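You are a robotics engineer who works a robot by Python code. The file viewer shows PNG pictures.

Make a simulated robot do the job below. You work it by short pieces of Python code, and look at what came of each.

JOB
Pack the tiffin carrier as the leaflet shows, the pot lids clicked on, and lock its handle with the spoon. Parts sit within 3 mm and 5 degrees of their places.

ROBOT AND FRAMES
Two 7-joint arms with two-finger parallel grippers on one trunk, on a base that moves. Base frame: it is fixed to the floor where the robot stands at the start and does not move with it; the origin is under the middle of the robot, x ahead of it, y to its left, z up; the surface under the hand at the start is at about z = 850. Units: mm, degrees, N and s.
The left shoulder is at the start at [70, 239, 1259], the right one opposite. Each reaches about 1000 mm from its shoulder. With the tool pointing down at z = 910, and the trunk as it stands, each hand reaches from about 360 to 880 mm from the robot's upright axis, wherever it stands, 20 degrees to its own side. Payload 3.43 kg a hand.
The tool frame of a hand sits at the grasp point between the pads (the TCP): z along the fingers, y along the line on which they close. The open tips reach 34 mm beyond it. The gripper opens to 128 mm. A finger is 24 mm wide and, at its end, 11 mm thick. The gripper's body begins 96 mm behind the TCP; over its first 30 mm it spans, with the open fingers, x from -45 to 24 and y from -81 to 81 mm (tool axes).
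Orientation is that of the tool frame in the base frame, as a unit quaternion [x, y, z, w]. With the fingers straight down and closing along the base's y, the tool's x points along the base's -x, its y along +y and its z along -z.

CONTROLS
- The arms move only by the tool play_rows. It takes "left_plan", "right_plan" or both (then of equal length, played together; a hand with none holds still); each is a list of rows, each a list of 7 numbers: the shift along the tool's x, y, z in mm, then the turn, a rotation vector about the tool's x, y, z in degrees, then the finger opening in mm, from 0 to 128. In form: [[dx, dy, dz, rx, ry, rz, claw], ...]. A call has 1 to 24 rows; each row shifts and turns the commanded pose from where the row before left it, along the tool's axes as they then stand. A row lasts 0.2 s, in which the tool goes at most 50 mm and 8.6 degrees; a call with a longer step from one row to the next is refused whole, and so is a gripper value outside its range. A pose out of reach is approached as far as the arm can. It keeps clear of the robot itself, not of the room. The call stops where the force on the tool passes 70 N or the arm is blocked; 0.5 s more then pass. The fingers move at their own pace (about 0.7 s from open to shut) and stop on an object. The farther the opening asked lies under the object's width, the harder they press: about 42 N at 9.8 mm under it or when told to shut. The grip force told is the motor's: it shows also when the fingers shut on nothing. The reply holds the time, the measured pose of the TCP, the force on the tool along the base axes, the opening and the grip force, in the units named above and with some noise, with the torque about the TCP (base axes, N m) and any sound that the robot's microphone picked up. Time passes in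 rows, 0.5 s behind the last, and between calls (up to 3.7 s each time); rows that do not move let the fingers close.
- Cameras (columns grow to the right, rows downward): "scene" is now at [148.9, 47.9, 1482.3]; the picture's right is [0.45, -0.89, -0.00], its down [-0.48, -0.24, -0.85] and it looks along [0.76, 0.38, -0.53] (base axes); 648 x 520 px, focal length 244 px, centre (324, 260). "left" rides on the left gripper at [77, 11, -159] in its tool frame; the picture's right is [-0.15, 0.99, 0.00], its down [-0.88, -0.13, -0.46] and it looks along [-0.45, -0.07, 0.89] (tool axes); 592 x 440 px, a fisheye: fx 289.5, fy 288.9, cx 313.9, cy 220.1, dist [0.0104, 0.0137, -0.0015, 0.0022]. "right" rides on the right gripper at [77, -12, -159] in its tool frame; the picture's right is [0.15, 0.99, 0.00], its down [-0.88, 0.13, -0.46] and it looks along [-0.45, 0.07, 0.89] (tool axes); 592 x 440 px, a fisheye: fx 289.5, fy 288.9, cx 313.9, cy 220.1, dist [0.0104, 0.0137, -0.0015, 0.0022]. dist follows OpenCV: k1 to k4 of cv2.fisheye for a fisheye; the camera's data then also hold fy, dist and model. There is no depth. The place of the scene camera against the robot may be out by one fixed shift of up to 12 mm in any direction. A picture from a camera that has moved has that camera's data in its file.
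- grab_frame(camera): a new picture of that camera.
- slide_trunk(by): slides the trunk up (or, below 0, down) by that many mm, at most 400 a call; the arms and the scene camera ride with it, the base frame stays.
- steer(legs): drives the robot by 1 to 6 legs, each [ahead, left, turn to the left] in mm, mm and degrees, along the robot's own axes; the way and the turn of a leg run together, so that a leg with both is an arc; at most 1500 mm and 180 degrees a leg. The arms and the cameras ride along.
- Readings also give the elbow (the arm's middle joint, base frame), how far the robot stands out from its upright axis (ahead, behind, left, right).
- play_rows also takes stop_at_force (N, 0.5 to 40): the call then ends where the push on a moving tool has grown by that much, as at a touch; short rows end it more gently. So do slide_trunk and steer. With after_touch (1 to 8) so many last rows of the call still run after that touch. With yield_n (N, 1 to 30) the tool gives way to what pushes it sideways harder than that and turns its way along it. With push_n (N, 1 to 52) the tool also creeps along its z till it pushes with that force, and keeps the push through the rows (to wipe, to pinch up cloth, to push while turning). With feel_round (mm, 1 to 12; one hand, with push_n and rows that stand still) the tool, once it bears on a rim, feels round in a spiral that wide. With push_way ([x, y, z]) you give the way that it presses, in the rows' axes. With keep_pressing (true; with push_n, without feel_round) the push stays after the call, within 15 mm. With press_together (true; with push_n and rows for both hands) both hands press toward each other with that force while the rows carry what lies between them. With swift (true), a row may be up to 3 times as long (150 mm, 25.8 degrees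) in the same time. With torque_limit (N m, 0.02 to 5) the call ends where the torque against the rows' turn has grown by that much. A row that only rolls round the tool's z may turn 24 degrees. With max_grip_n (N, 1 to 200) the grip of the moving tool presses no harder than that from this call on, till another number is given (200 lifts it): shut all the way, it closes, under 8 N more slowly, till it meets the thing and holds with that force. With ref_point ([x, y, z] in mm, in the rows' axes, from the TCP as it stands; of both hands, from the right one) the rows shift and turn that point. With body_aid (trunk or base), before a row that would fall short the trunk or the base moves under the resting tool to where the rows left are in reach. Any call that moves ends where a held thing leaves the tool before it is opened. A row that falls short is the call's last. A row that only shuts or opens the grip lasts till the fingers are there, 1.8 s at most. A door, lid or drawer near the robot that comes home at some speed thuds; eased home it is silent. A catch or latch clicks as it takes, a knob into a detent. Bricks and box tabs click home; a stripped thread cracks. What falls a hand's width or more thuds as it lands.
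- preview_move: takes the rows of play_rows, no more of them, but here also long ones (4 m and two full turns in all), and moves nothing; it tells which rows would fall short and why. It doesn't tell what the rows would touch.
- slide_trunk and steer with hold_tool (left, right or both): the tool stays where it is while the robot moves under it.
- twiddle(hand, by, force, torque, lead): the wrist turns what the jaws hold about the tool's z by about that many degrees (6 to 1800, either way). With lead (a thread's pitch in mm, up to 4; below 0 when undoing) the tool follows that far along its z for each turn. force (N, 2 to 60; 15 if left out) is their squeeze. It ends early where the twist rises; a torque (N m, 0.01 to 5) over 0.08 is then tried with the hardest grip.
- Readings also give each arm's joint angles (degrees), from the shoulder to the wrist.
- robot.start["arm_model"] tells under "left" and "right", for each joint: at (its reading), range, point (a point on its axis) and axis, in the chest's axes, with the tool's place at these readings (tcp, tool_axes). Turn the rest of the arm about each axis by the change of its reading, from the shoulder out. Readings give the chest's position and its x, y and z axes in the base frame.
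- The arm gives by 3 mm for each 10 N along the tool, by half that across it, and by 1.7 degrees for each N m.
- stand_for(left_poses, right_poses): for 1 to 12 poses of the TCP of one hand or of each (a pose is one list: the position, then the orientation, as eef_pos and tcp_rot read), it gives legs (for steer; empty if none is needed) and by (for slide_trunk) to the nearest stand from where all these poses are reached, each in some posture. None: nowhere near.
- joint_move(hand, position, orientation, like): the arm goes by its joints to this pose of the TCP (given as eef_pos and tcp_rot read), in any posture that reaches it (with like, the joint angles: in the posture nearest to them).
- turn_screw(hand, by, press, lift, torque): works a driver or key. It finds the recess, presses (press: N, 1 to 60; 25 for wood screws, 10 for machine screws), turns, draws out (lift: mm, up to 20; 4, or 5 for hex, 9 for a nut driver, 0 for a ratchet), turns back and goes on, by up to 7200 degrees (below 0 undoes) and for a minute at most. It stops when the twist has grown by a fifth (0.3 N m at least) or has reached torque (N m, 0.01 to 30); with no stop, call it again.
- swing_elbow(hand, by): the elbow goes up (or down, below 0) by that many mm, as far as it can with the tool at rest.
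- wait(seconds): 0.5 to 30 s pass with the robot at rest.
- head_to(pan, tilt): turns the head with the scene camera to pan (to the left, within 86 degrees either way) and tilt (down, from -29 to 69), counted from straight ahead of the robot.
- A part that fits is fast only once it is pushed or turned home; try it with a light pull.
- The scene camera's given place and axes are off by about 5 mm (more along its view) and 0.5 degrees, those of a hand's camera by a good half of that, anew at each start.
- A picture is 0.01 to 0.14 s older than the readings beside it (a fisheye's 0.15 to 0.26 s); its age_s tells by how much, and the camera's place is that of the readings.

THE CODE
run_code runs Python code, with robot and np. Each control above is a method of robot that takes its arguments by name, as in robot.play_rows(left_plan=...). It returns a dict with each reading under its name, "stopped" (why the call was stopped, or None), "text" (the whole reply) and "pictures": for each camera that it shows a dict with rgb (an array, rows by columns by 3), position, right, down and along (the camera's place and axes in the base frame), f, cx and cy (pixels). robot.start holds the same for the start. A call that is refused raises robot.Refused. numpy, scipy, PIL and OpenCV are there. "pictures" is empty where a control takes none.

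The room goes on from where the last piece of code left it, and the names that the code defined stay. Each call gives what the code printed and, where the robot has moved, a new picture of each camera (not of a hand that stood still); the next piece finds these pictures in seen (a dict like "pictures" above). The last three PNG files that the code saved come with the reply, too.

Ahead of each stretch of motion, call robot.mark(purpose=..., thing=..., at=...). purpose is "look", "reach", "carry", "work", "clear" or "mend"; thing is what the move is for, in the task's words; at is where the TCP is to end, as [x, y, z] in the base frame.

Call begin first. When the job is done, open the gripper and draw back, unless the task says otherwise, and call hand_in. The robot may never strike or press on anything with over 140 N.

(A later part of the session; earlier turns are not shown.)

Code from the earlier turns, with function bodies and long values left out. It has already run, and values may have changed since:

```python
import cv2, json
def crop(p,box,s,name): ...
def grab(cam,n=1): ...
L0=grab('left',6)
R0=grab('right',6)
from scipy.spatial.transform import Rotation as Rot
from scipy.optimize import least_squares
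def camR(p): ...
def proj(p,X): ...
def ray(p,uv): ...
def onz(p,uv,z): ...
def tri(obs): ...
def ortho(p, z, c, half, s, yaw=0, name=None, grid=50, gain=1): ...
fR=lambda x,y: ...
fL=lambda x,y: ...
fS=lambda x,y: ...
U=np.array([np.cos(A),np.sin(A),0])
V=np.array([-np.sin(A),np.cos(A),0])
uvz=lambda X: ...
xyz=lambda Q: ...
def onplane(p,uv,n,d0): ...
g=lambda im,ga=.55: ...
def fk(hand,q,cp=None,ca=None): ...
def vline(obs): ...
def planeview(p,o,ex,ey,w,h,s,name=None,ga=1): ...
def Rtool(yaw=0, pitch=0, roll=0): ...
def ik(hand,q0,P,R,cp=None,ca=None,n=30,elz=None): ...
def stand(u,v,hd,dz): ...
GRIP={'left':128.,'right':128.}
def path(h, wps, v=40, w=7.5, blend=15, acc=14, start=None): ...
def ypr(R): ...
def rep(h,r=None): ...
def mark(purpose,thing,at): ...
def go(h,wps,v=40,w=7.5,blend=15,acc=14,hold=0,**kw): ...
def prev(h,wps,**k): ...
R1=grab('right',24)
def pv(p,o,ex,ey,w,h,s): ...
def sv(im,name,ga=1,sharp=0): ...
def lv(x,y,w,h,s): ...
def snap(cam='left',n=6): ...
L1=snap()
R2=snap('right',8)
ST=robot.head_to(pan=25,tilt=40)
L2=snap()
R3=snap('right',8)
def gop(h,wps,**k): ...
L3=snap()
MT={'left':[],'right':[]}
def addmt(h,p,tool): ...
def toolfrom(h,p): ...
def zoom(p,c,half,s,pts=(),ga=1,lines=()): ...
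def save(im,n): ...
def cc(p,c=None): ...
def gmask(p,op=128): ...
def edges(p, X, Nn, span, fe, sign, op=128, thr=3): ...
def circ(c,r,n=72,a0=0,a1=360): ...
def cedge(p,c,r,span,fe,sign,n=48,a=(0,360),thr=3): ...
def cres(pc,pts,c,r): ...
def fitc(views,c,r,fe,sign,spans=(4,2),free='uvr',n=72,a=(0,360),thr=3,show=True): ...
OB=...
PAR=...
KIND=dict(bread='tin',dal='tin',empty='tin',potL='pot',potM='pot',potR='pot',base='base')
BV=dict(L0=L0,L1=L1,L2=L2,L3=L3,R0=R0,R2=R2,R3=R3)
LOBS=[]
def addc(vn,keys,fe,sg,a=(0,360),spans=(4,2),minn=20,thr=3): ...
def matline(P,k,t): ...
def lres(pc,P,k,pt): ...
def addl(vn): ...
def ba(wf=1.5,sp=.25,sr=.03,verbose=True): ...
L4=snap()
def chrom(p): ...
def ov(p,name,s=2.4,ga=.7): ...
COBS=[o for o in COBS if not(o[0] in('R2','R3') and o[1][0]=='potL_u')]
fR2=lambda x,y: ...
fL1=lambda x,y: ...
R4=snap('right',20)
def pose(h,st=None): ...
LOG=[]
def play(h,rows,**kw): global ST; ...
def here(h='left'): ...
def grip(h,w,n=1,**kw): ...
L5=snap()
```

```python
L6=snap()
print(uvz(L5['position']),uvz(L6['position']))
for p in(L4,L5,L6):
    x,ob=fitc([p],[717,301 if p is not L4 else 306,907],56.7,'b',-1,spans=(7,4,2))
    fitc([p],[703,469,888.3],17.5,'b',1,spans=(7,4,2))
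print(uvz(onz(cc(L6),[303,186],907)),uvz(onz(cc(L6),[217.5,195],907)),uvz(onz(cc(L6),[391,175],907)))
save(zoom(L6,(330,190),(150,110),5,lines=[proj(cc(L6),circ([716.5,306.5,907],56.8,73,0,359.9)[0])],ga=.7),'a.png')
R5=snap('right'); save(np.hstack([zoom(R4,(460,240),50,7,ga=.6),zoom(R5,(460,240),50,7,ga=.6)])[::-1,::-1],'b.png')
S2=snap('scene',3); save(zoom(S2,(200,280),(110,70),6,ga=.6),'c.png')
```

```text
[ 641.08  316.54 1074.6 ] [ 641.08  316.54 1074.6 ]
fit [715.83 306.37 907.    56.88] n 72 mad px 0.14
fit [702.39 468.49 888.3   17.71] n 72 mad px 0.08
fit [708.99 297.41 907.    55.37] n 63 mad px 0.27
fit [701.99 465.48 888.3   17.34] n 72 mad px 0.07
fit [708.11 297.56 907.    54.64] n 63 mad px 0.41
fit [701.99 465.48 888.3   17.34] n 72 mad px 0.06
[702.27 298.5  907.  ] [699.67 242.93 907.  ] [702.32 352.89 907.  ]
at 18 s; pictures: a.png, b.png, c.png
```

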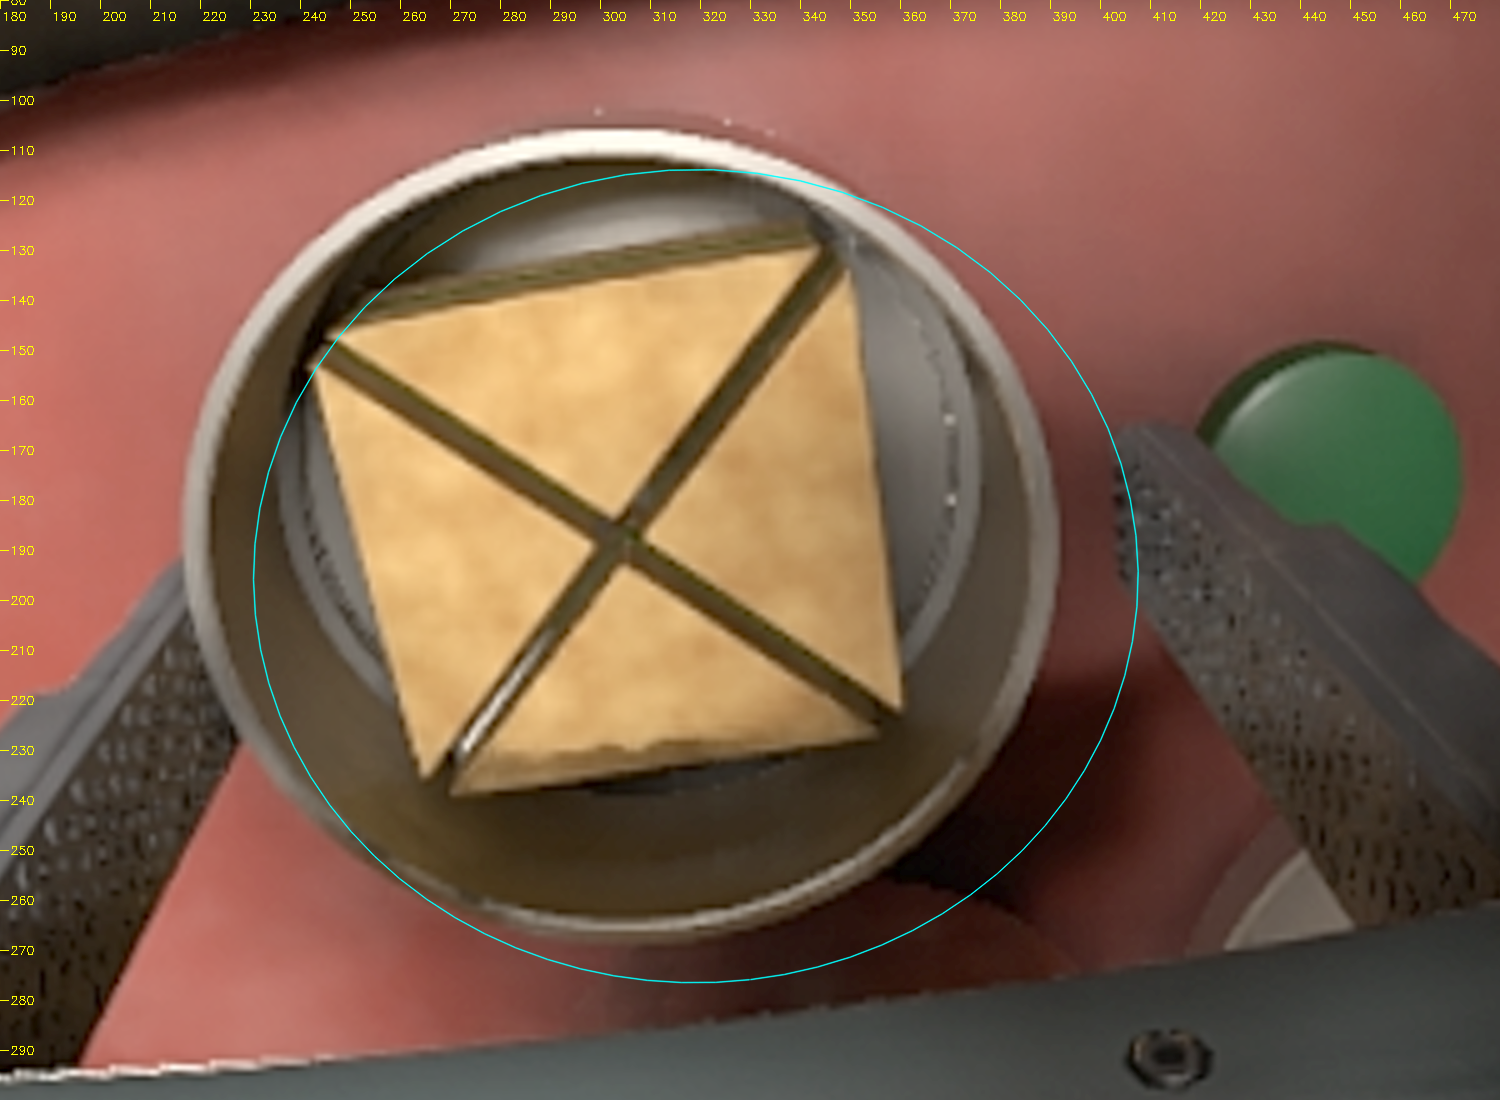

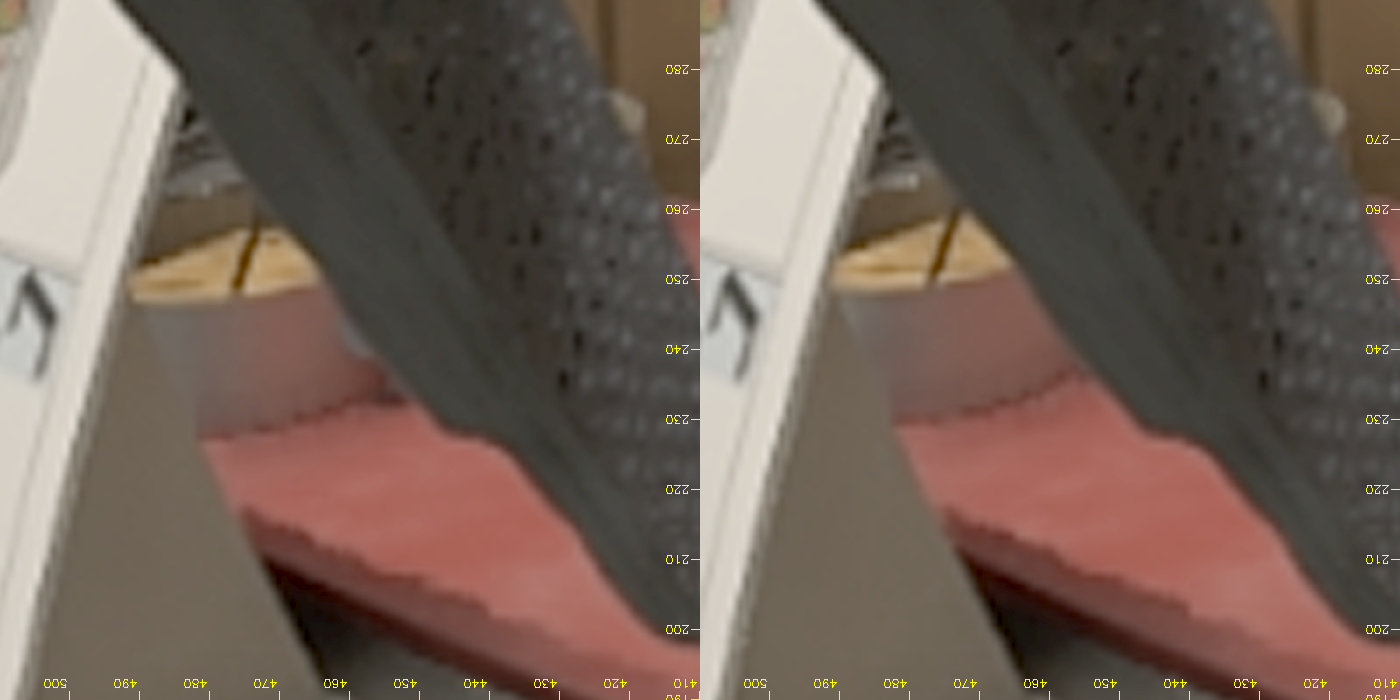

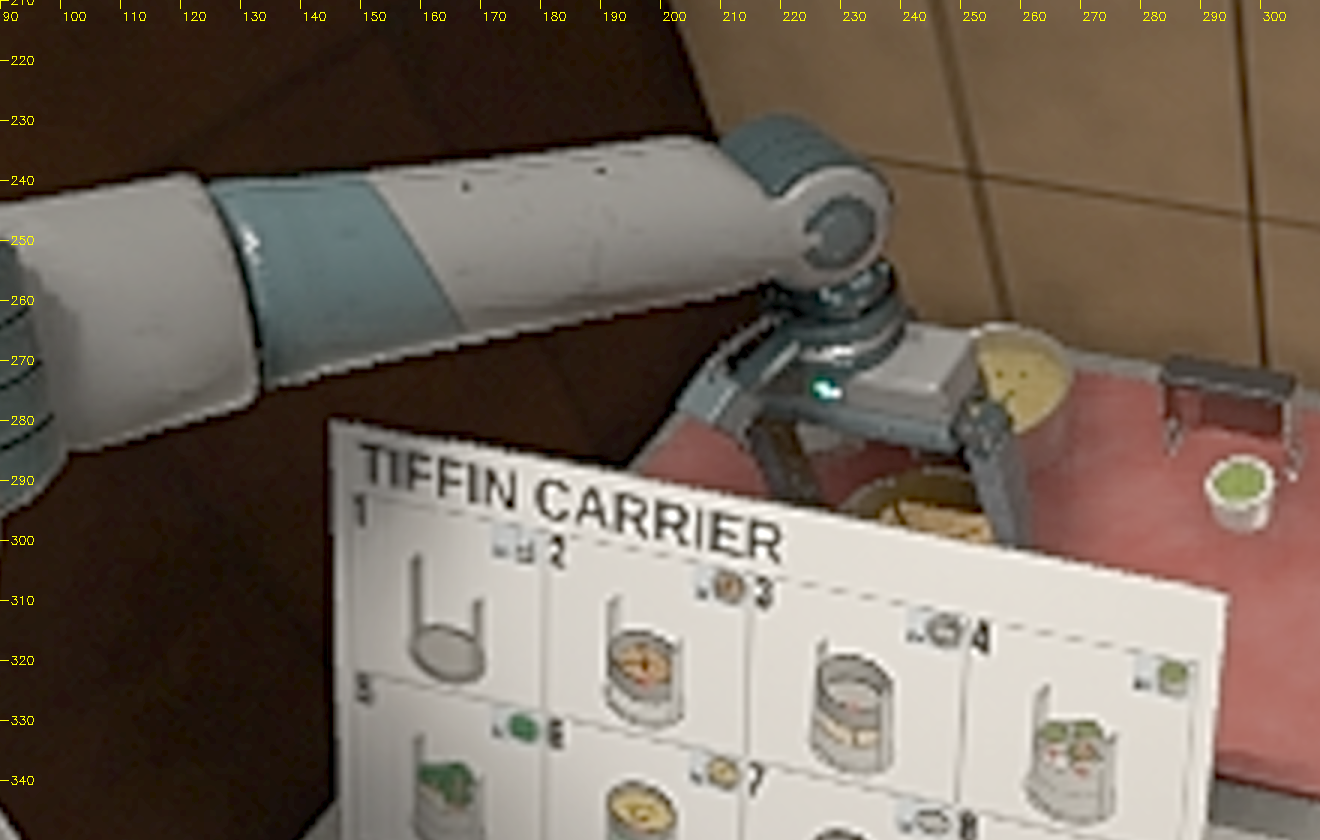

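```python
def settle(s=.5,h='left'):
    global ST
    ST=robot.wait(seconds=s); rep(h); P_,R_=pose(h); print('   cam-derived',uvz(P_),ypr(R_))
settle(.6)
L7=snap(); R6=snap('right')
x,ob=fitc([L7],[711,299,907],56.7,'b',-1,spans=(7,4,2)); fitc([L7],[703,469,888.3],17.5,'b',1,spans=(7,4,2))
save(zoom(L7,(330,190),(150,110),5,lines=[proj(cc(L7),circ([716.5,306.5,907],56.8,73,0,359.9)[0])],ga=.7),'a.png')
save(np.hstack([zoom(p,(465,240),35,7,ga=.6) for p in(R6,R5,R4)])[::-1,::-1],'b.png')
```

```text
t18.4 left uvz [718.1 307.5 914. ] ypr [-0.1 -0.  -0.1] F [ 0.6 -2.1 -0.1] M [0.07 0.02 0.  ] grip 128.2 0.1 | elbow [ 424.  438. 1269.] q [ 56.  68. -76.  86.  78. -71.  30.] chestz 1367.8 | stop None ['left_mean force: [0.96, -3.62, 1.57]', 'right_mean force: [0.14, -0.49, -0.12]']
   cam-derived [716.23 307.15 913.89] [-0.08  0.03 -0.14]
fit [707.2  300.45 907.    55.23] n 61 mad px 0.28
fit [701.73 471.22 888.3   17.61] n 72 mad px 0.07
at 18 s; pictures: scene, a.png, b.png
```

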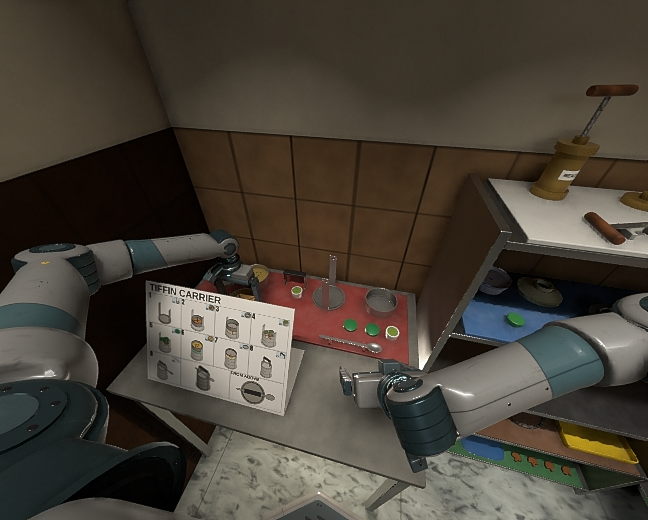

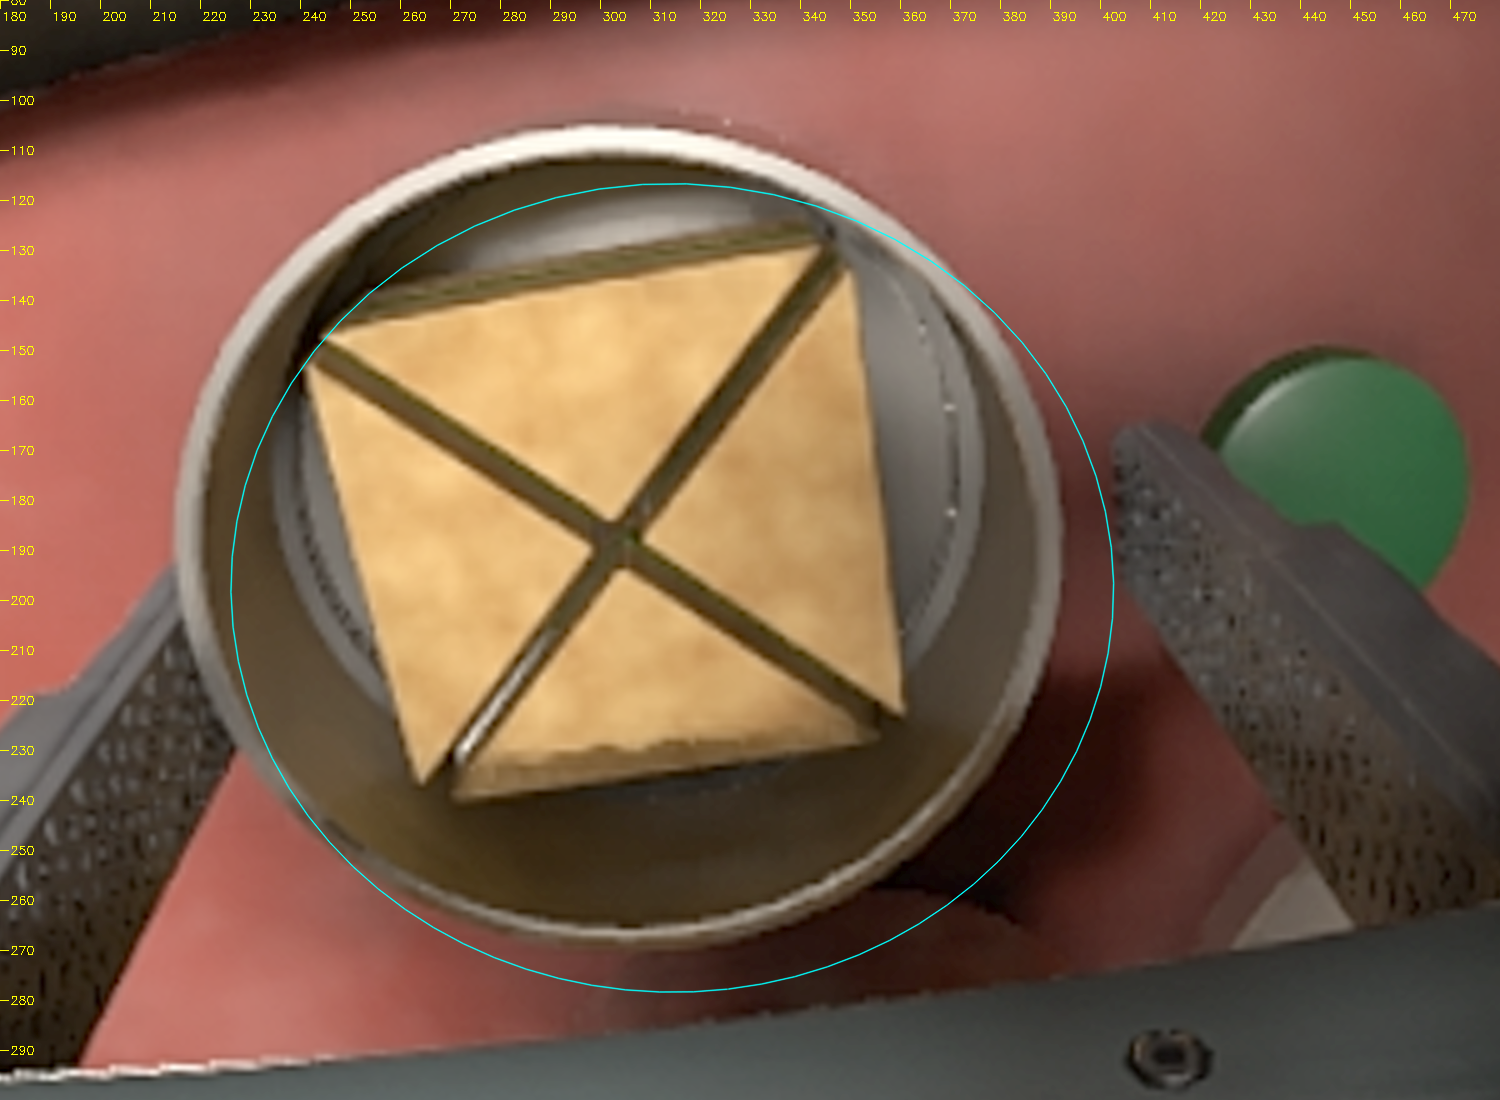

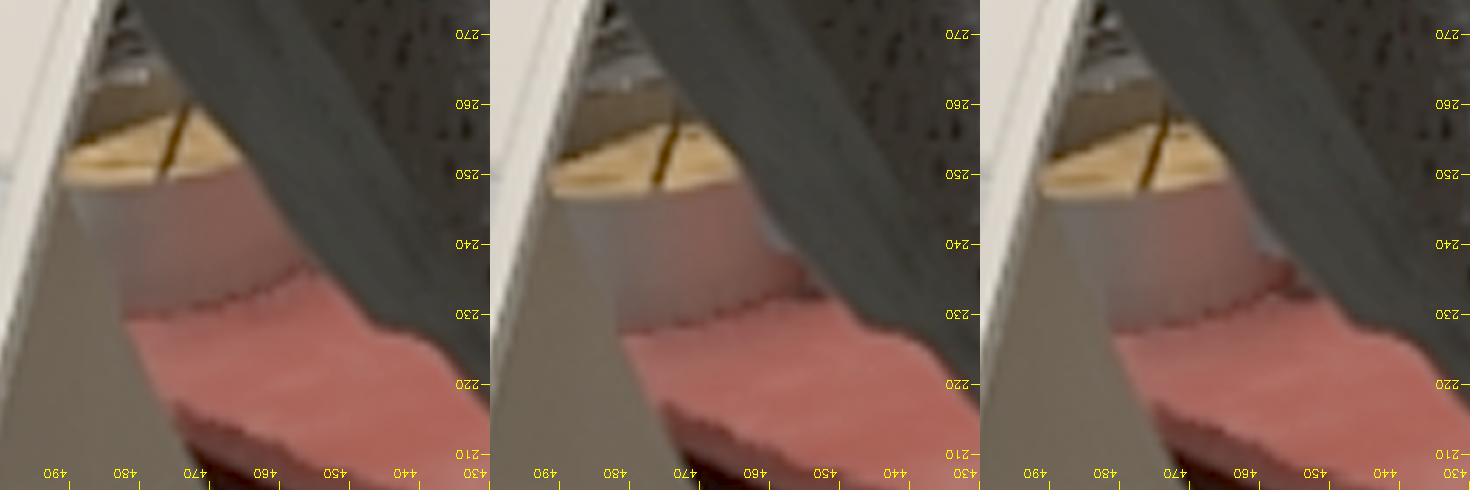

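```python
def fittilt(p,c,r,fe,sg,spans=(6,3,1.5),freer=False):
    pc=cc(p); x=np.array([*c,0,0.,r])
    def mk(x,n=90):
        X,N=circ([0,0,0],x[5],n); R=Rot.from_rotvec(np.radians(x[3])*U+np.radians(x[4])*V).as_matrix(); return X@R.T+xyz(x[:3]),N@R.T
    for sp in spans:
        pt=edges(p,*mk(x),sp,fe,sg)
        def f(y):
            q=proj(pc,mk(np.r_[y,x[5]],720)[0]); i=np.argmin(((pt[:,None]-q[None])**2).sum(-1),1); t=q[(i+1)%720]-q[i-1]; t/=np.linalg.norm(t,axis=1,keepdims=True); e=pt-q[i]; return e[:,0]*t[:,1]-e[:,1]*t[:,0]
        s=least_squares(f,x[:5],loss='cauchy',f_scale=.3); x[:5]=s.x
    print('tilt fit',x,len(pt),np.median(abs(s.fun)).round(2)); return x,pt,proj(pc,mk(x)[0])
x,pt,q=fittilt(L7,[707,300,903],56.8,'gr',-1)
fittilt(L4,[716,306,907],56.8,'gr',-1)
fitc([L7],[707,300,907],55.5,'gr',-1);fitc([L7],[707,300,907],52.5,'gray',1,spans=(2.5,1.5));fitc([L4],[716,306,907],53.5,'gray',1,spans=(2.5,1.5))
save(zoom(L7,(330,190),(150,110),5,pts=pt,ga=.7),'a.png')
save(np.hstack([ortho(cc(p),860,xyz([740,330,0]),(200,170),2,11.5,grid=0,gain=1.5) for p in(L4,L7)]),'b.png')
```

```text
tilt fit [709.15 300.19 905.57   0.26   0.36  56.8 ] 62 0.1
tilt fit [715.76 306.43 907.95   0.37   0.5   56.8 ] 77 0.12
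fit [708.45 300.44 907.    56.25] n 49 mad px 0.1
fit [707.77 300.41 907.    52.98] n 64 mad px 0.18
fit [715.26 306.37 907.    53.6 ] n 72 mad px 0.19
at 18 s; pictures: a.png, b.png
```

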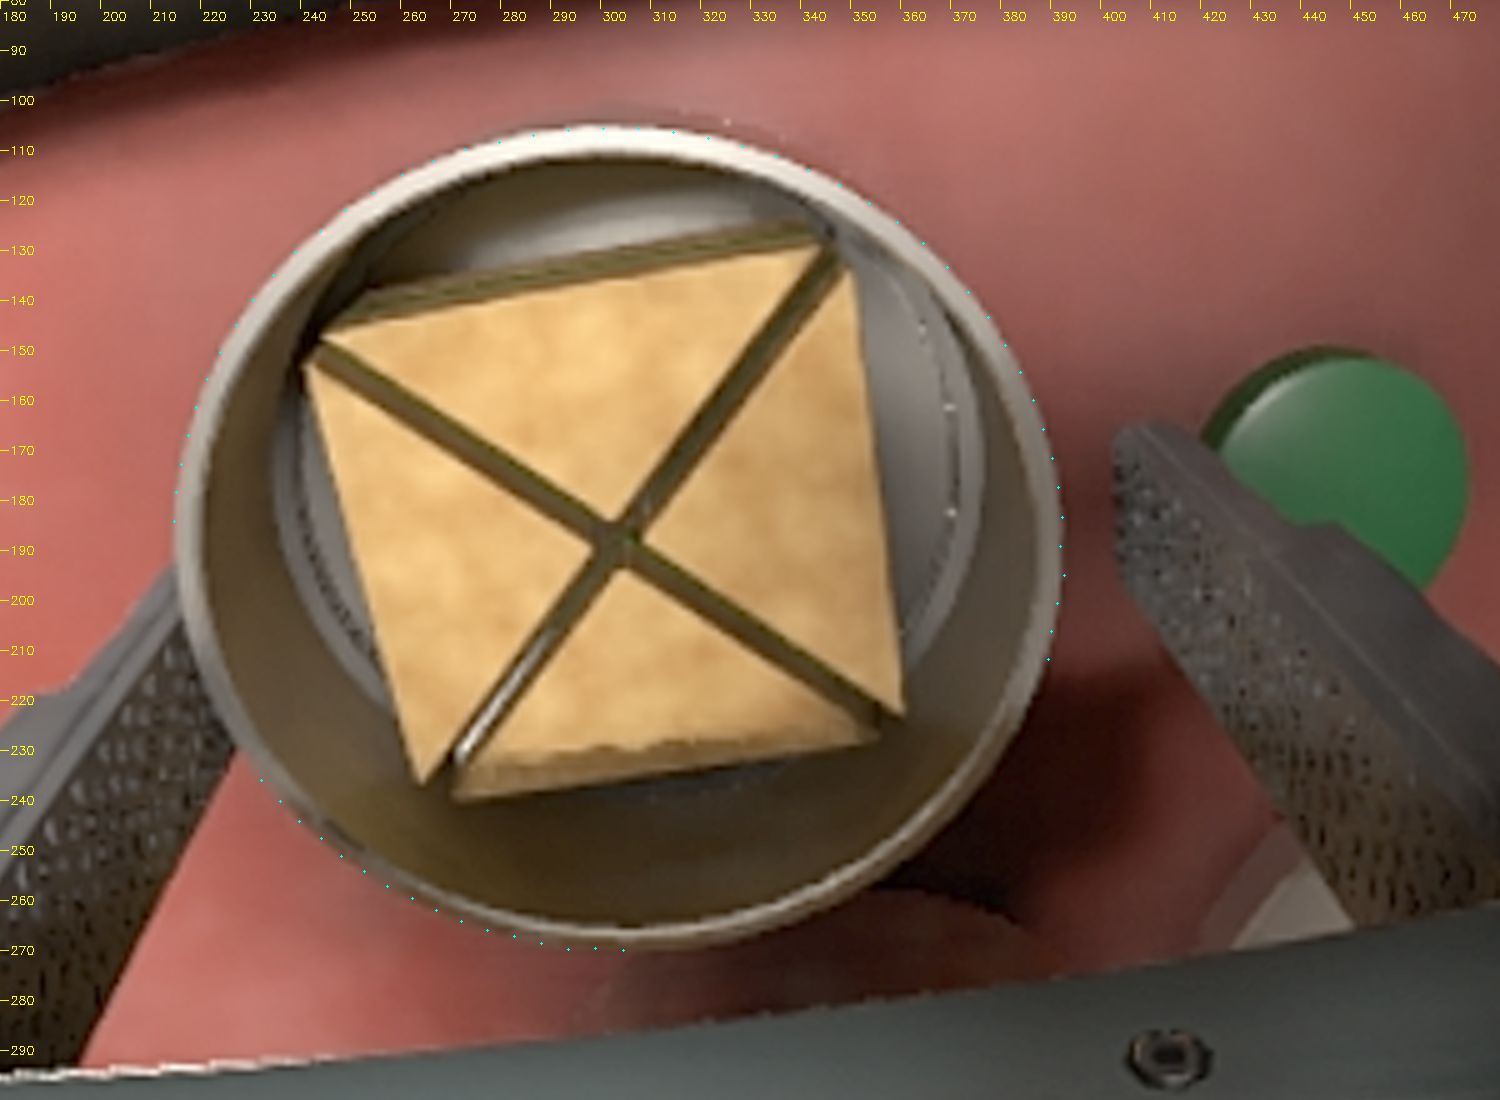

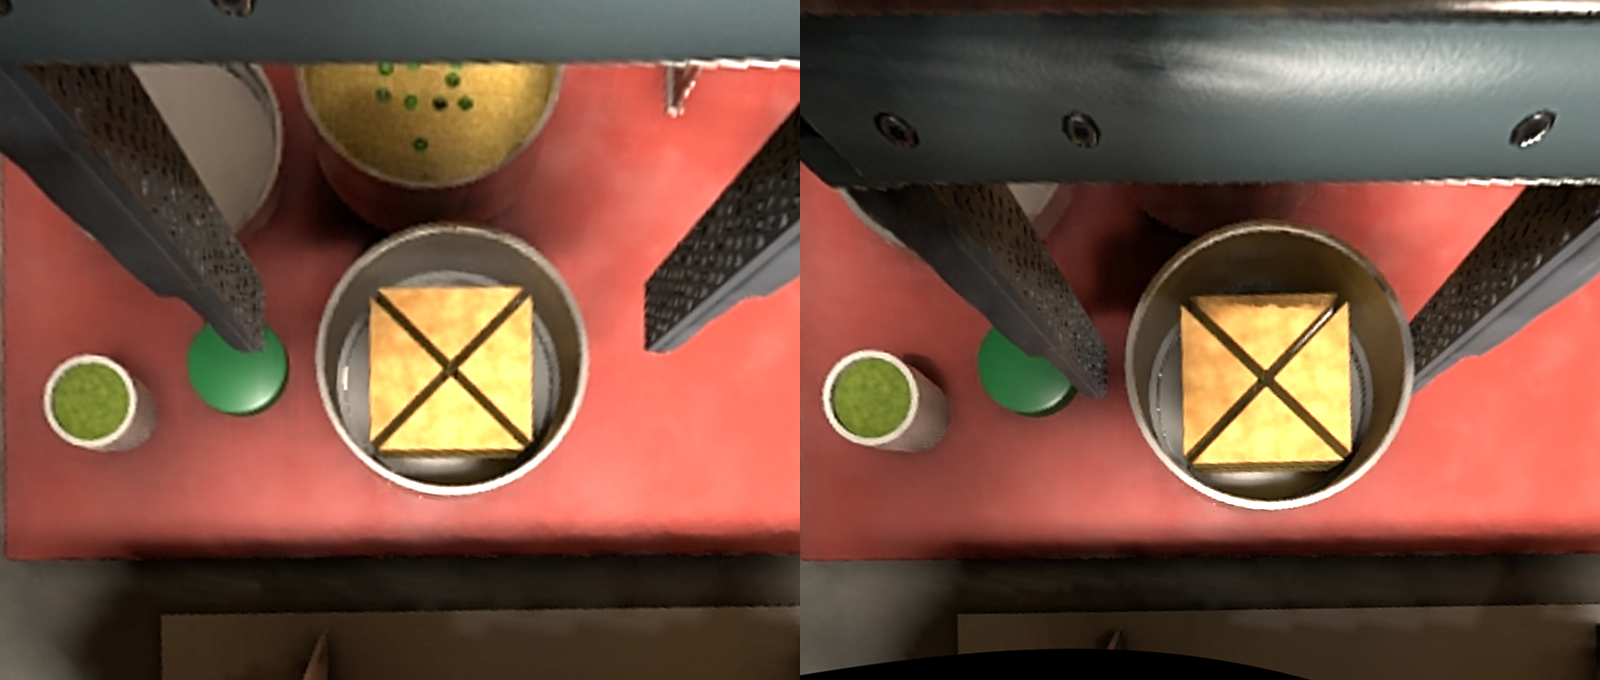

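```python
mark('reach','bread tin',(709,300,914))
gop('left',[((709,300,914),Rtool(),None)],v=6,acc=6,hold=1)
grip('left',100,max_grip_n=30)
L8=snap(); x,pt,q=fittilt(L8,[709,300,906],56.8,'gr',-1); fitc([L8],[703,469,888.3],17.5,'b',1,spans=(7,4,2));
```

```text
t19.4 left uvz [709.6 301.5 914.4] ypr [-0.   0.1 -0. ] F [-0.   0.4 -0.7] M [-0.01  0.   -0.01] grip 128.2 0.0 | elbow [ 421.  439. 1271.] q [ 56.  68. -76.  89.  78. -71.  32.] chestz 1367.8 | stop None ["left joints allow a turn about the tool's z of: [200.0, -140.0]"]
   cam-derived [709.71 300.25 915.14] [-0.15 -0.06 -0.  ]
t20.8 left uvz [710.3 299.5 913.3] ypr [ 0.4 -0.1  0. ] F [-1.4 -1.2  1.4] M [ 0.04 -0.05  0.01] grip 113.5 24.3 | elbow [ 421.  439. 1271.] q [ 55.  68. -76.  88.  78. -71.  32.] chestz 1367.8 | stop None ['left_mean force: [-0.77, 0.0, 0.19]', 'right_mean force: [0.05, -0.19, -0.16]', "left joints allow a turn about the tool's z of: [200.0, -140.0]"]
   cam-derived [710.52 298.64 914.11] [ 0.31 -0.09 -0.08]
tilt fit [710.43 298.68 905.6   -0.13  -0.04  56.8 ] 50 0.11
fit [703.21 466.77 888.3   17.53] n 72 mad px 0.07
at 21 s; pictures: scene, left
```

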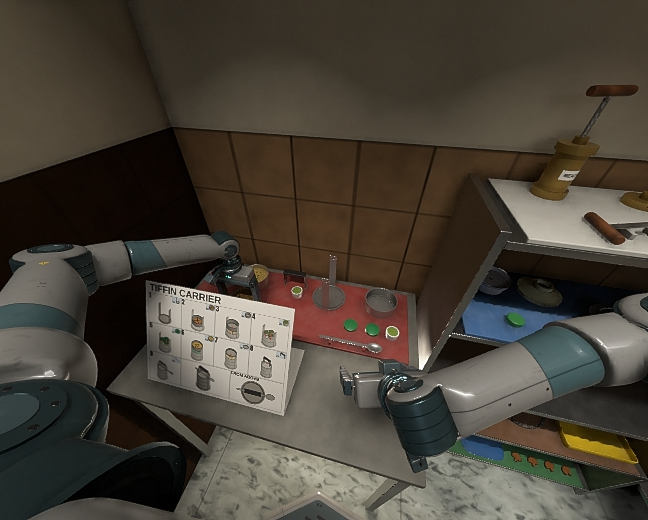

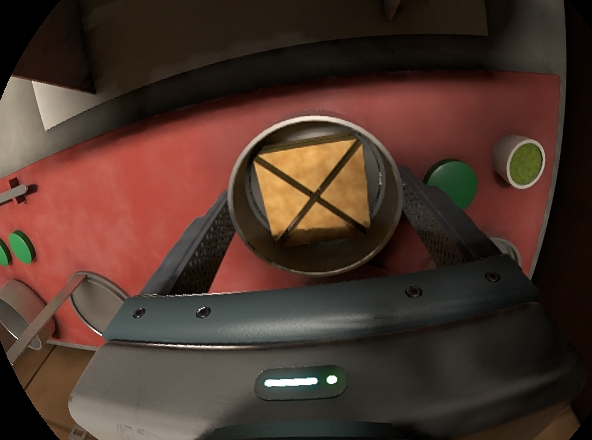

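```python
mark('carry','bread tin',(837.5,7,918))
gop('left',[((714,290,985),Rtool(),None),((775,170,1110),None,None),((837.5,12,1115),None,None),((837.5,7,1095),None,None)],v=32,acc=9,blend=22,hold=3)
L9=snap(); R7=snap('right')
c=here(); x,pt,q=fittilt(L9,c-[0,0,8.5],56.8,'gr',-1)
for p in (L9,): fitc([p],[818,130,888.3],17.5,'b',1,spans=(7,4,2)); fitc([p],[723,-232,888.3],17.5,'b',1,spans=(7,4,2))
```

```text
t24.9 left uvz [ 837.4    6.6 1094. ] ypr [-0.1  0.   0.1] F [-0.2  0.5 -3. ] M [0.   0.   0.03] grip 113.5 24.9 | elbow [ 588.  241. 1304.] q [ 79.  36. -74.  75.  78. -96.  49.] chestz 1370.1 | stop None ['left_mean force: [0.32, -0.17, -1.87]', 'right_mean force: [0.05, -0.33, -0.27]', "left joints allow a turn about the tool's z of: [220.0, -120.0]"]
   cam-derived [ 836.49    7.26 1094.87] [-0.11  0.12  0.08]
tilt fit [ 836.42    7.45 1086.03   -1.09    1.44   56.8 ] 55 0.19
fit [818.61 129.42 888.3   17.69] n 72 mad px 0.07
fit [ 724.03 -231.63  888.3    17.67] n 72 mad px 0.07
at 25 s; pictures: scene, left
```

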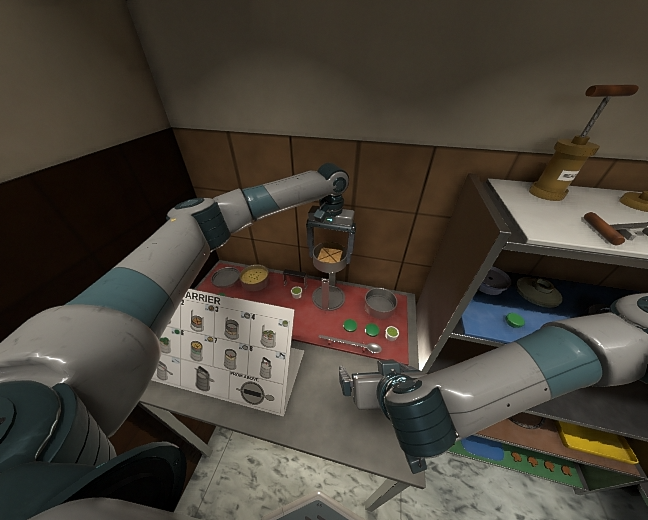

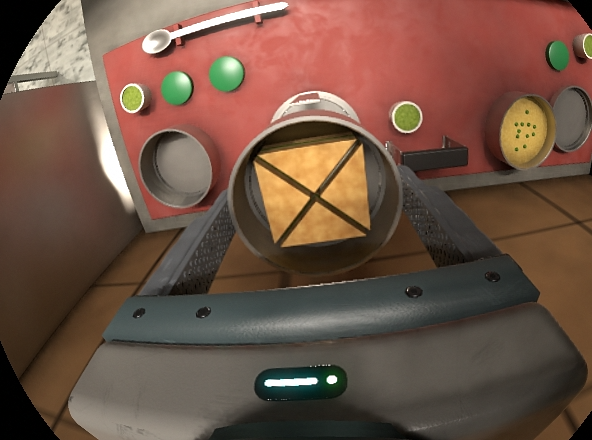

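```python
def dropv(*ns):
    global COBS,LOBS
    for n in ns: BV.pop(n,None)
    COBS=[o for o in COBS if o[0] in BV]; LOBS=[o for o in LOBS if o[0] in BV]
def addv(vn,p,ks,op=128):
    p['op']=op; BV[vn]=p
    for k in ks: addc(vn,(k+'_u',k+'_v',KIND[k]+'_z',KIND[k]+'_r'),*OB[k][2:],minn=14)
    addl(vn)
dropv('L1','R2')
addv('L9',L9,['potL','potM','potR','dal','empty'],114)
addv('L8',L8,['potL','base'],114)
addc('L9',('base_u','base_v','base_z','base_r'),'gr',-1,a=(135,225))
ba(sp=.5,sr=.05)
print(np.array(MT['left'])[:,:3])
save(zoom(L9,(315,115),(60,35),12,ga=1.2),'a.png');save(zoom(R7,(335,290),(40,25),16,ga=.8),'b.png')
```

```text
L3 empty_u 29 0.35
   R3 potM_u 55 0.31
   L8 base_u 32 0.3
   L9 base_u 72 0.41
   R0 u1 25 0.31
  finger [ 0.04 -1.16]
  finger [0.24 0.2 ]
  finger [ 0.07 -0.36]
  finger [-0.16  1.01]
tin_z 906.4±0.8, tin_r 56.9±0.1, pot_z 887.6±0.8, pot_r 17.6±0.0, base_z 861.3±0.8, base_r 64.6±0.1, mat_z 860.2±0.9, mat_a 0.5±0.1, mat_u0 635.5±0.6, mat_u1 919.1±0.7, mat_v0 -293.8±1.3, mat_v1 521.5±1.5, bread_u 716.9±0.6, bread_v 306.5±0.5, potL_u 703.4±0.7, potL_v 468.8±0.6, potM_u 818.3±0.5, potM_v 130.0±0.4, potR_u 724.1±0.8, potR_v -232.2±0.7, dal_u 844.0±0.6, dal_v 316.0±0.5, empty_u 836.8±0.7, empty_v -185.2±0.7, base_u 837.7±0.6, base_v 6.9±0.5
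{'left': array([-0.3 ,  0.26,  2.  ,  0.1 ,  0.13,  0.28]), 'right': array([ 0.32, -3.45,  2.97,  0.24,  0.21,  0.19]), 'scene': array([0., 0., 0., 0., 0., 0.])} [0.33 0.42 0.76 0.06 0.06 0.09 0.98 1.07 1.03 0.1  0.11 0.09]
[[-0.35 -0.25 -0.1  -0.02  0.03  0.08]
 [-0.36 -0.11 -0.04  0.01  0.06  0.06]
 [ 0.18  0.56  1.17  0.03 -0.   -0.05]
 [ 0.2  -0.2   0.02 -0.02 -0.04  0.03]
 [-0.17  0.07  0.03  0.03  0.06 -0.03]
 [-0.14  0.13 -0.01 -0.   -0.02 -0.01]
 [ 0.66 -0.02 -0.34 -0.01 -0.04 -0.03]]
[[  76.12   12.18 -159.77]
 [  76.52   11.06 -160.89]
 [  75.72   10.78 -161.07]
 [  77.48   10.44 -160.19]]
at 25 s; pictures: a.png, b.png
```

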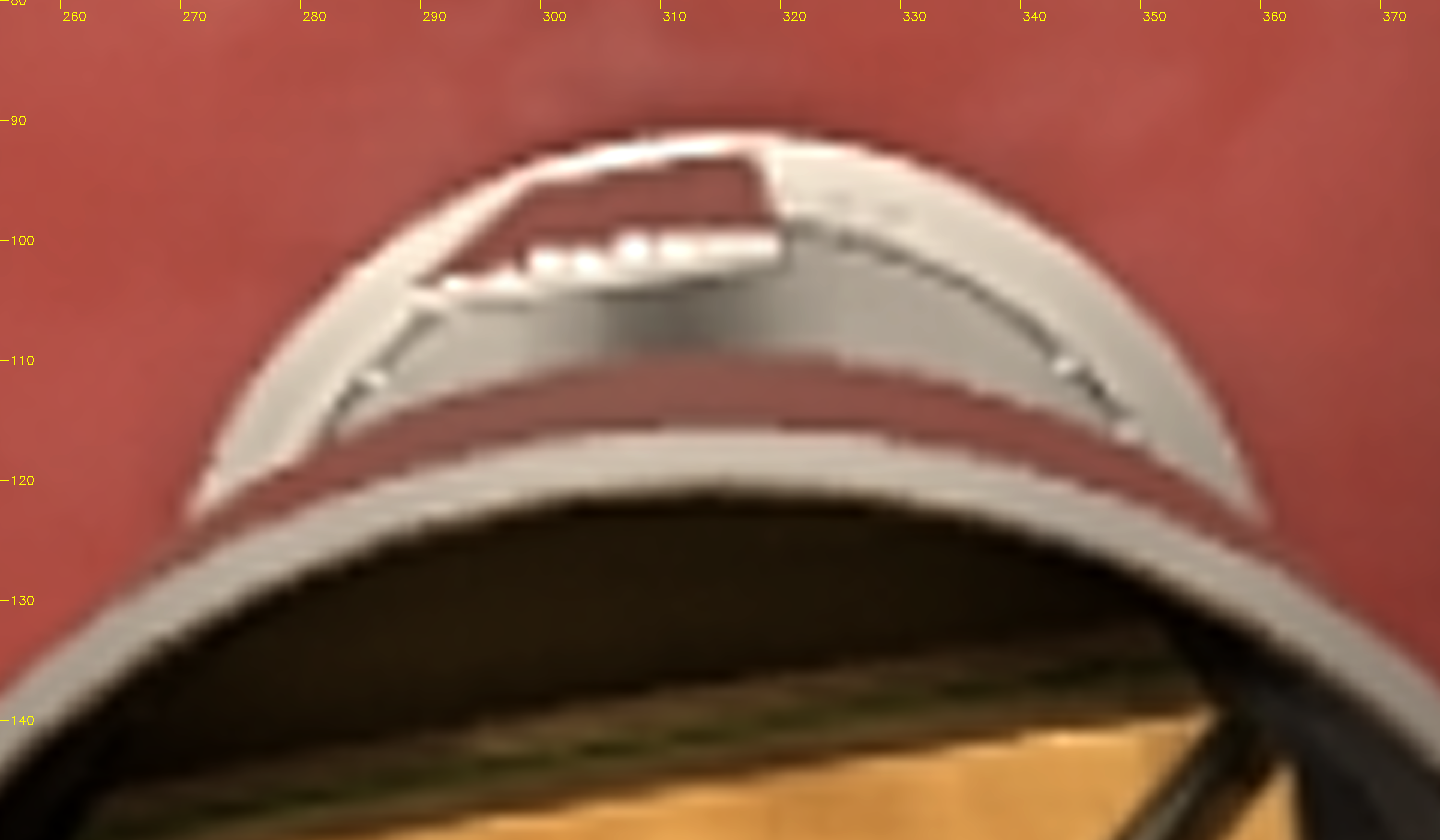

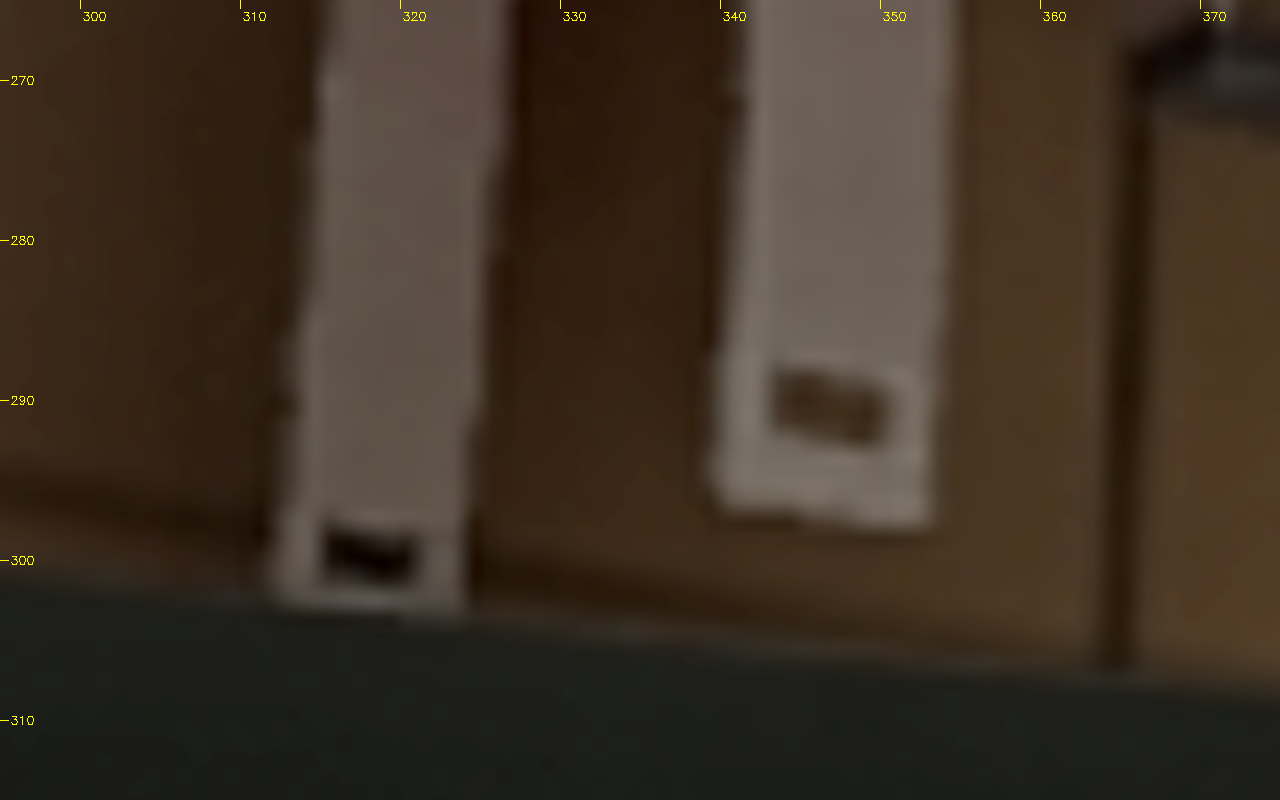

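```python
for o in ([(L9,(289.3,104.6)),(R7,(339.5,296.6))],[(L9,(320,100)),(R7,(353.2,297.9))]):
    X,e=tri([(cc(p),q) for p,q in o]); print(uvz(X),e)
print('inner edge',uvz(onz(cc(L9),(305,104.2),1020)),'outer',uvz(onz(cc(L9),(305,100.8),1020)),'foot',uvz(onz(cc(L9),[(299,95.5),(317.7,93)],863)))
print('tin bottom near edge',uvz(onz(cc(L9),(307,110),1043)))
print('near slot',uvz(onplane(cc(R7),[(343.1,287.9),(350.5,288.7),(350.4,293.0),(343.0,292.2),(346.8,290.5)],U,777)))
print('far slot',uvz(onplane(cc(R7),[(318.2,299.7)],U,898.5)))
fitc([L2],[837.7,7,865],56,'gray',1,spans=(3,2));fitc([L9],[837.7,7,865],56,'gray',1,spans=(3,2),a=(140,220),free='r');
```

```text
[ 775.65   -4.23 1022.61] [array([ 0.1, -0.1]), array([-0.,  0.])]
[ 775.14   20.95 1021.24] [array([ 1.2, -1. ]), array([-0.7, -0. ])]
inner edge [ 777.5     7.74 1020.  ] outer [ 774.79    8.16 1020.  ] foot [[775.92  -5.03 863.  ]
 [776.26  19.61 863.  ]]
tin bottom near edge [ 780.25    9.51 1043.  ]
near slot [[ 777.      2.32 1006.09]
 [ 777.     17.   1005.16]
 [ 777.     17.31 1012.81]
 [ 777.      2.68 1013.64]
 [ 777.      9.88 1009.5 ]]
far slot [[ 898.5    11.31 1009.47]]
fit [838.08   7.67 865.    55.14] n 51 mad px 0.23
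fit [837.7    7.   865.    56.47] n 63 mad px 0.33
at 25 s; pictures: none, as the robot has not moved
```

```python
def lower(h,tgt,R=None,slow=10,over=3,fast=12,fine=1.5,f=5,lat=1,hold=0,**kw):
    P0,R0_=pose(h); R=R0_ if R is None else R; c=uvz(P0); zs=[]
    z1=tgt[2]+slow
    if c[2]>z1+1:
        n=int(np.ceil((c[2]-z1)/fast)); zs+=list(np.linspace(c[2],z1,n+1)[1:])
    else: z1=c[2]
    n=max(1,int(np.ceil((z1-tgt[2]+over)/fine))); zs+=list(np.linspace(z1,tgt[2]-over,n+1)[1:])
    Pk=[P0]+[xyz([*(c[:2]+(np.array(tgt[:2])-c[:2])*min(1,(i+1)/lat)),z]) for i,z in enumerate(zs)]; Rk=[R0_]+[R]*len(zs)
    rows=[[*map(float,Rk[i].T@(Pk[i+1]-Pk[i])),*map(float,np.degrees(Rot.from_matrix(Rk[i].T@Rk[i+1]).as_rotvec())),float(GRIP[h])] for i in range(len(zs))]
    rows+=[[0,0,0,0,0,0,float(GRIP[h])]]*hold
    assert len(rows)<=24,len(rows)
    return play(h,rows,stop_at_force=f,**kw)
lower('left',(837.7,7.2,917),Rtool(),fast=14,slow=9,over=2)
L10=snap(); R8=snap('right'); c=here(); fittilt(L10,c-[0,0,8.5],56.8,'gr',-1)
save(zoom(R8,(335,250),(60,58),8,ga=.6)[::-1,::-1],'a.png')
```

```text
t33.9 left uvz [839.4   7.9 917.4] ypr [-0.1 -0.   0. ] F [ 0.4  0.2 -0.5] M [-0.04  0.1  -0.01] grip 113.5 25.1 | elbow [ 574.  217. 1219.] q [ 66.  31. -77.  64.  72. -81.  44.] chestz 1368.7 | stop stopped in row 21 (left hand): the force on the tool changed by as much as was asked; the commanded pose now lies on the row's line, as far along as the tool got ["left joints allow a turn about the tool's z of: [210.0, -130.0]", "stopped in row 21 (left hand): the force on the tool changed by as much as was asked; the commanded pose now lies on the row's line, as far along as the tool got"]
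   cam-derived [838.12   8.6  919.19] [-0.15 -0.02  0.03]
tilt fit [838.03   8.75 911.55   0.25   0.55  56.8 ] 28 0.16
at 34 s; pictures: scene, left, a.png
```

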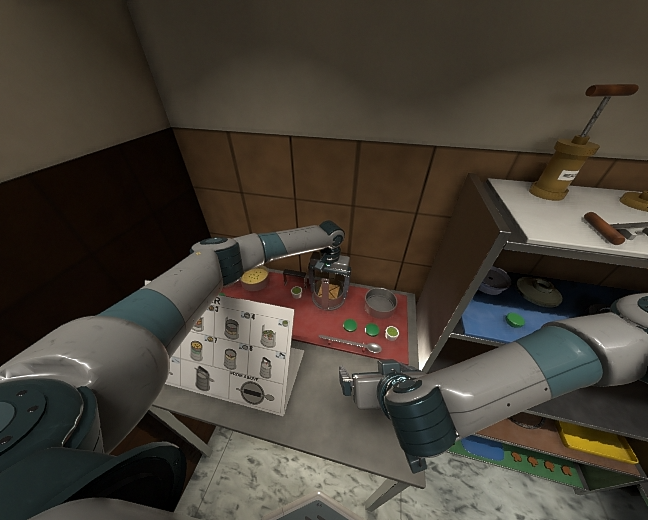

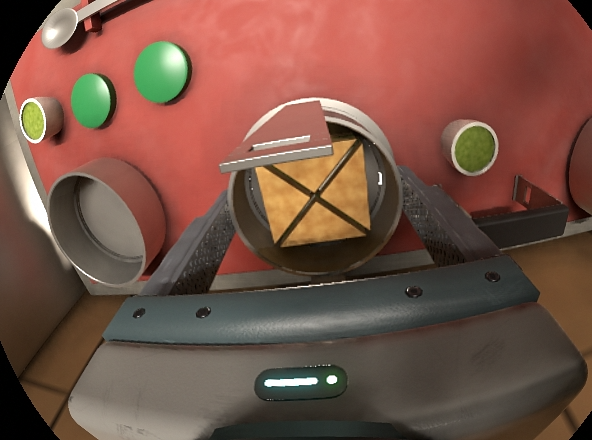

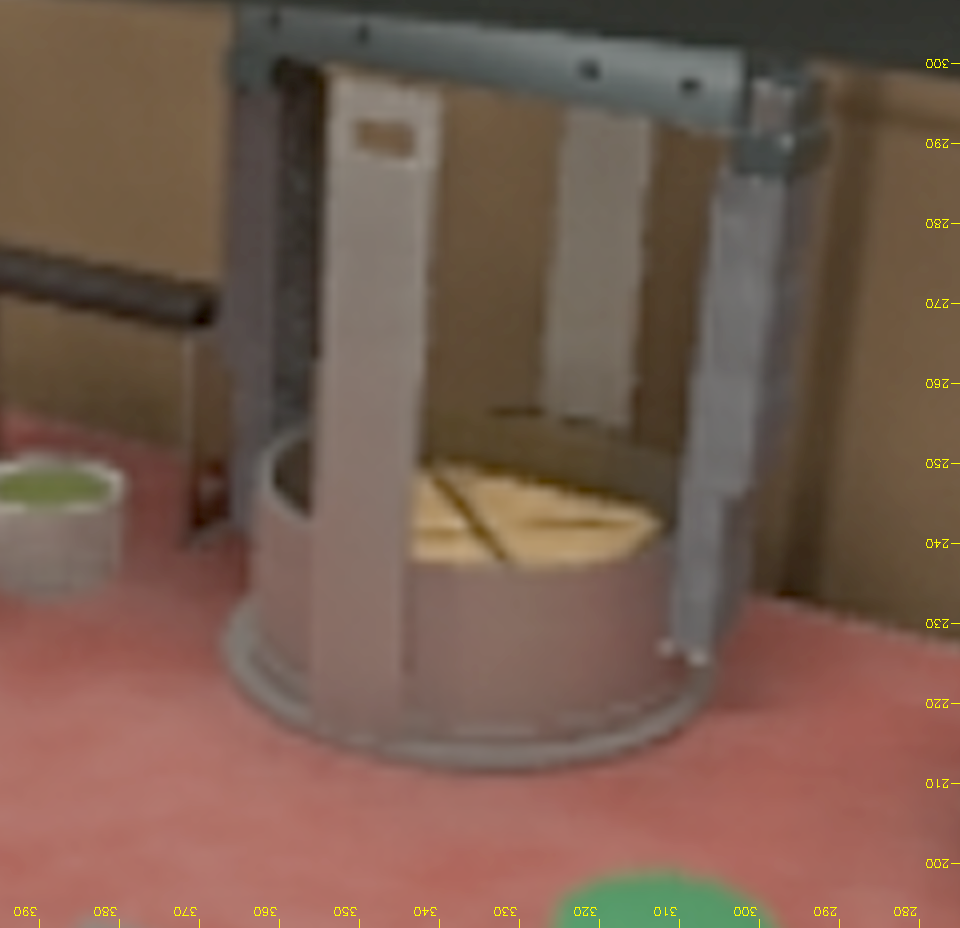

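```python
mark('clear','bread tin',(838,7.5,975))
grip('left',128)
gop('left',[((838,7.5,978),Rtool(),None)],v=25,acc=9)
mark('reach','empty tin',(836.8,-185.2,914))
ST=robot.swing_elbow(hand='left',by=110); rep('left')
L11=snap(); R9=snap('right')
fittilt(L11,[838,8,910],56.8,'gray',-1,spans=(3,2,1.5)); fittilt(L11,[838,8,910],53.5,'gray',1,spans=(3,2,1.5));fitc([L11],[818,130,887.6],17.6,'b',1)
save(zoom(L11,(315,170),(110,90),6,ga=.8),'a.png')
save(np.hstack([zoom(p,(335,250),(45,58),8,ga=.6)[::-1,::-1] for p in (R8,R9)]),'b.png')
```

```text
t34.7 left uvz [838.6   8.9 917.7] ypr [-0.  -0.1 -0.1] F [ 0.1 -0.  -0.5] M [-0.02  0.   -0.03] grip 127.6 0.0 | elbow [ 569.  215. 1218.] q [ 66.  31. -77.  64.  72. -81.  44.] chestz 1368.8 | stop None ['left_mean force: [0.19, 0.04, -0.59]', 'right_mean force: [0.04, -0.19, -0.12]', "left joints allow a turn about the tool's z of: [210.0, -130.0]"]
   cam-derived [837.61   8.79 918.72] [-0.15 -0.08 -0.  ]
t36.2 left uvz [838.5   5.3 977. ] ypr [-0.  -0.1 -0.1] F [-0.5  0.3 -0.3] M [-0.03  0.05  0.01] grip 127.6 0.0 | elbow [ 579.  226. 1244.] q [ 70.  33. -75.  69.  73. -87.  46.] chestz 1368.8 | stop None ["left joints allow a turn about the tool's z of: [220.0, -130.0]"]
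   cam-derived [837.19   6.7  976.18] [-0.1  -0.17  0.06]
t38.2 left uvz [838.9   5.6 977.7] ypr [-0.  -0.1 -0.1] F [ 0.   0.  -0.1] M [-0.01  0.    0.  ] grip 127.6 0.1 | elbow [ 603.  205. 1363.] q [  92.   30. -120.   69.  103.  -63.   47.] chestz 1368.8 | stop None []
tilt fit [838.8    8.46 911.54   0.18   0.46  56.8 ] 78 0.15
tilt fit [838.25   8.58 912.42  -0.28   1.58  53.5 ] 88 0.13
fit [819.44 130.36 887.6   17.79] n 72 mad px 0.09
at 38 s; pictures: scene, left, a.png, b.png
```

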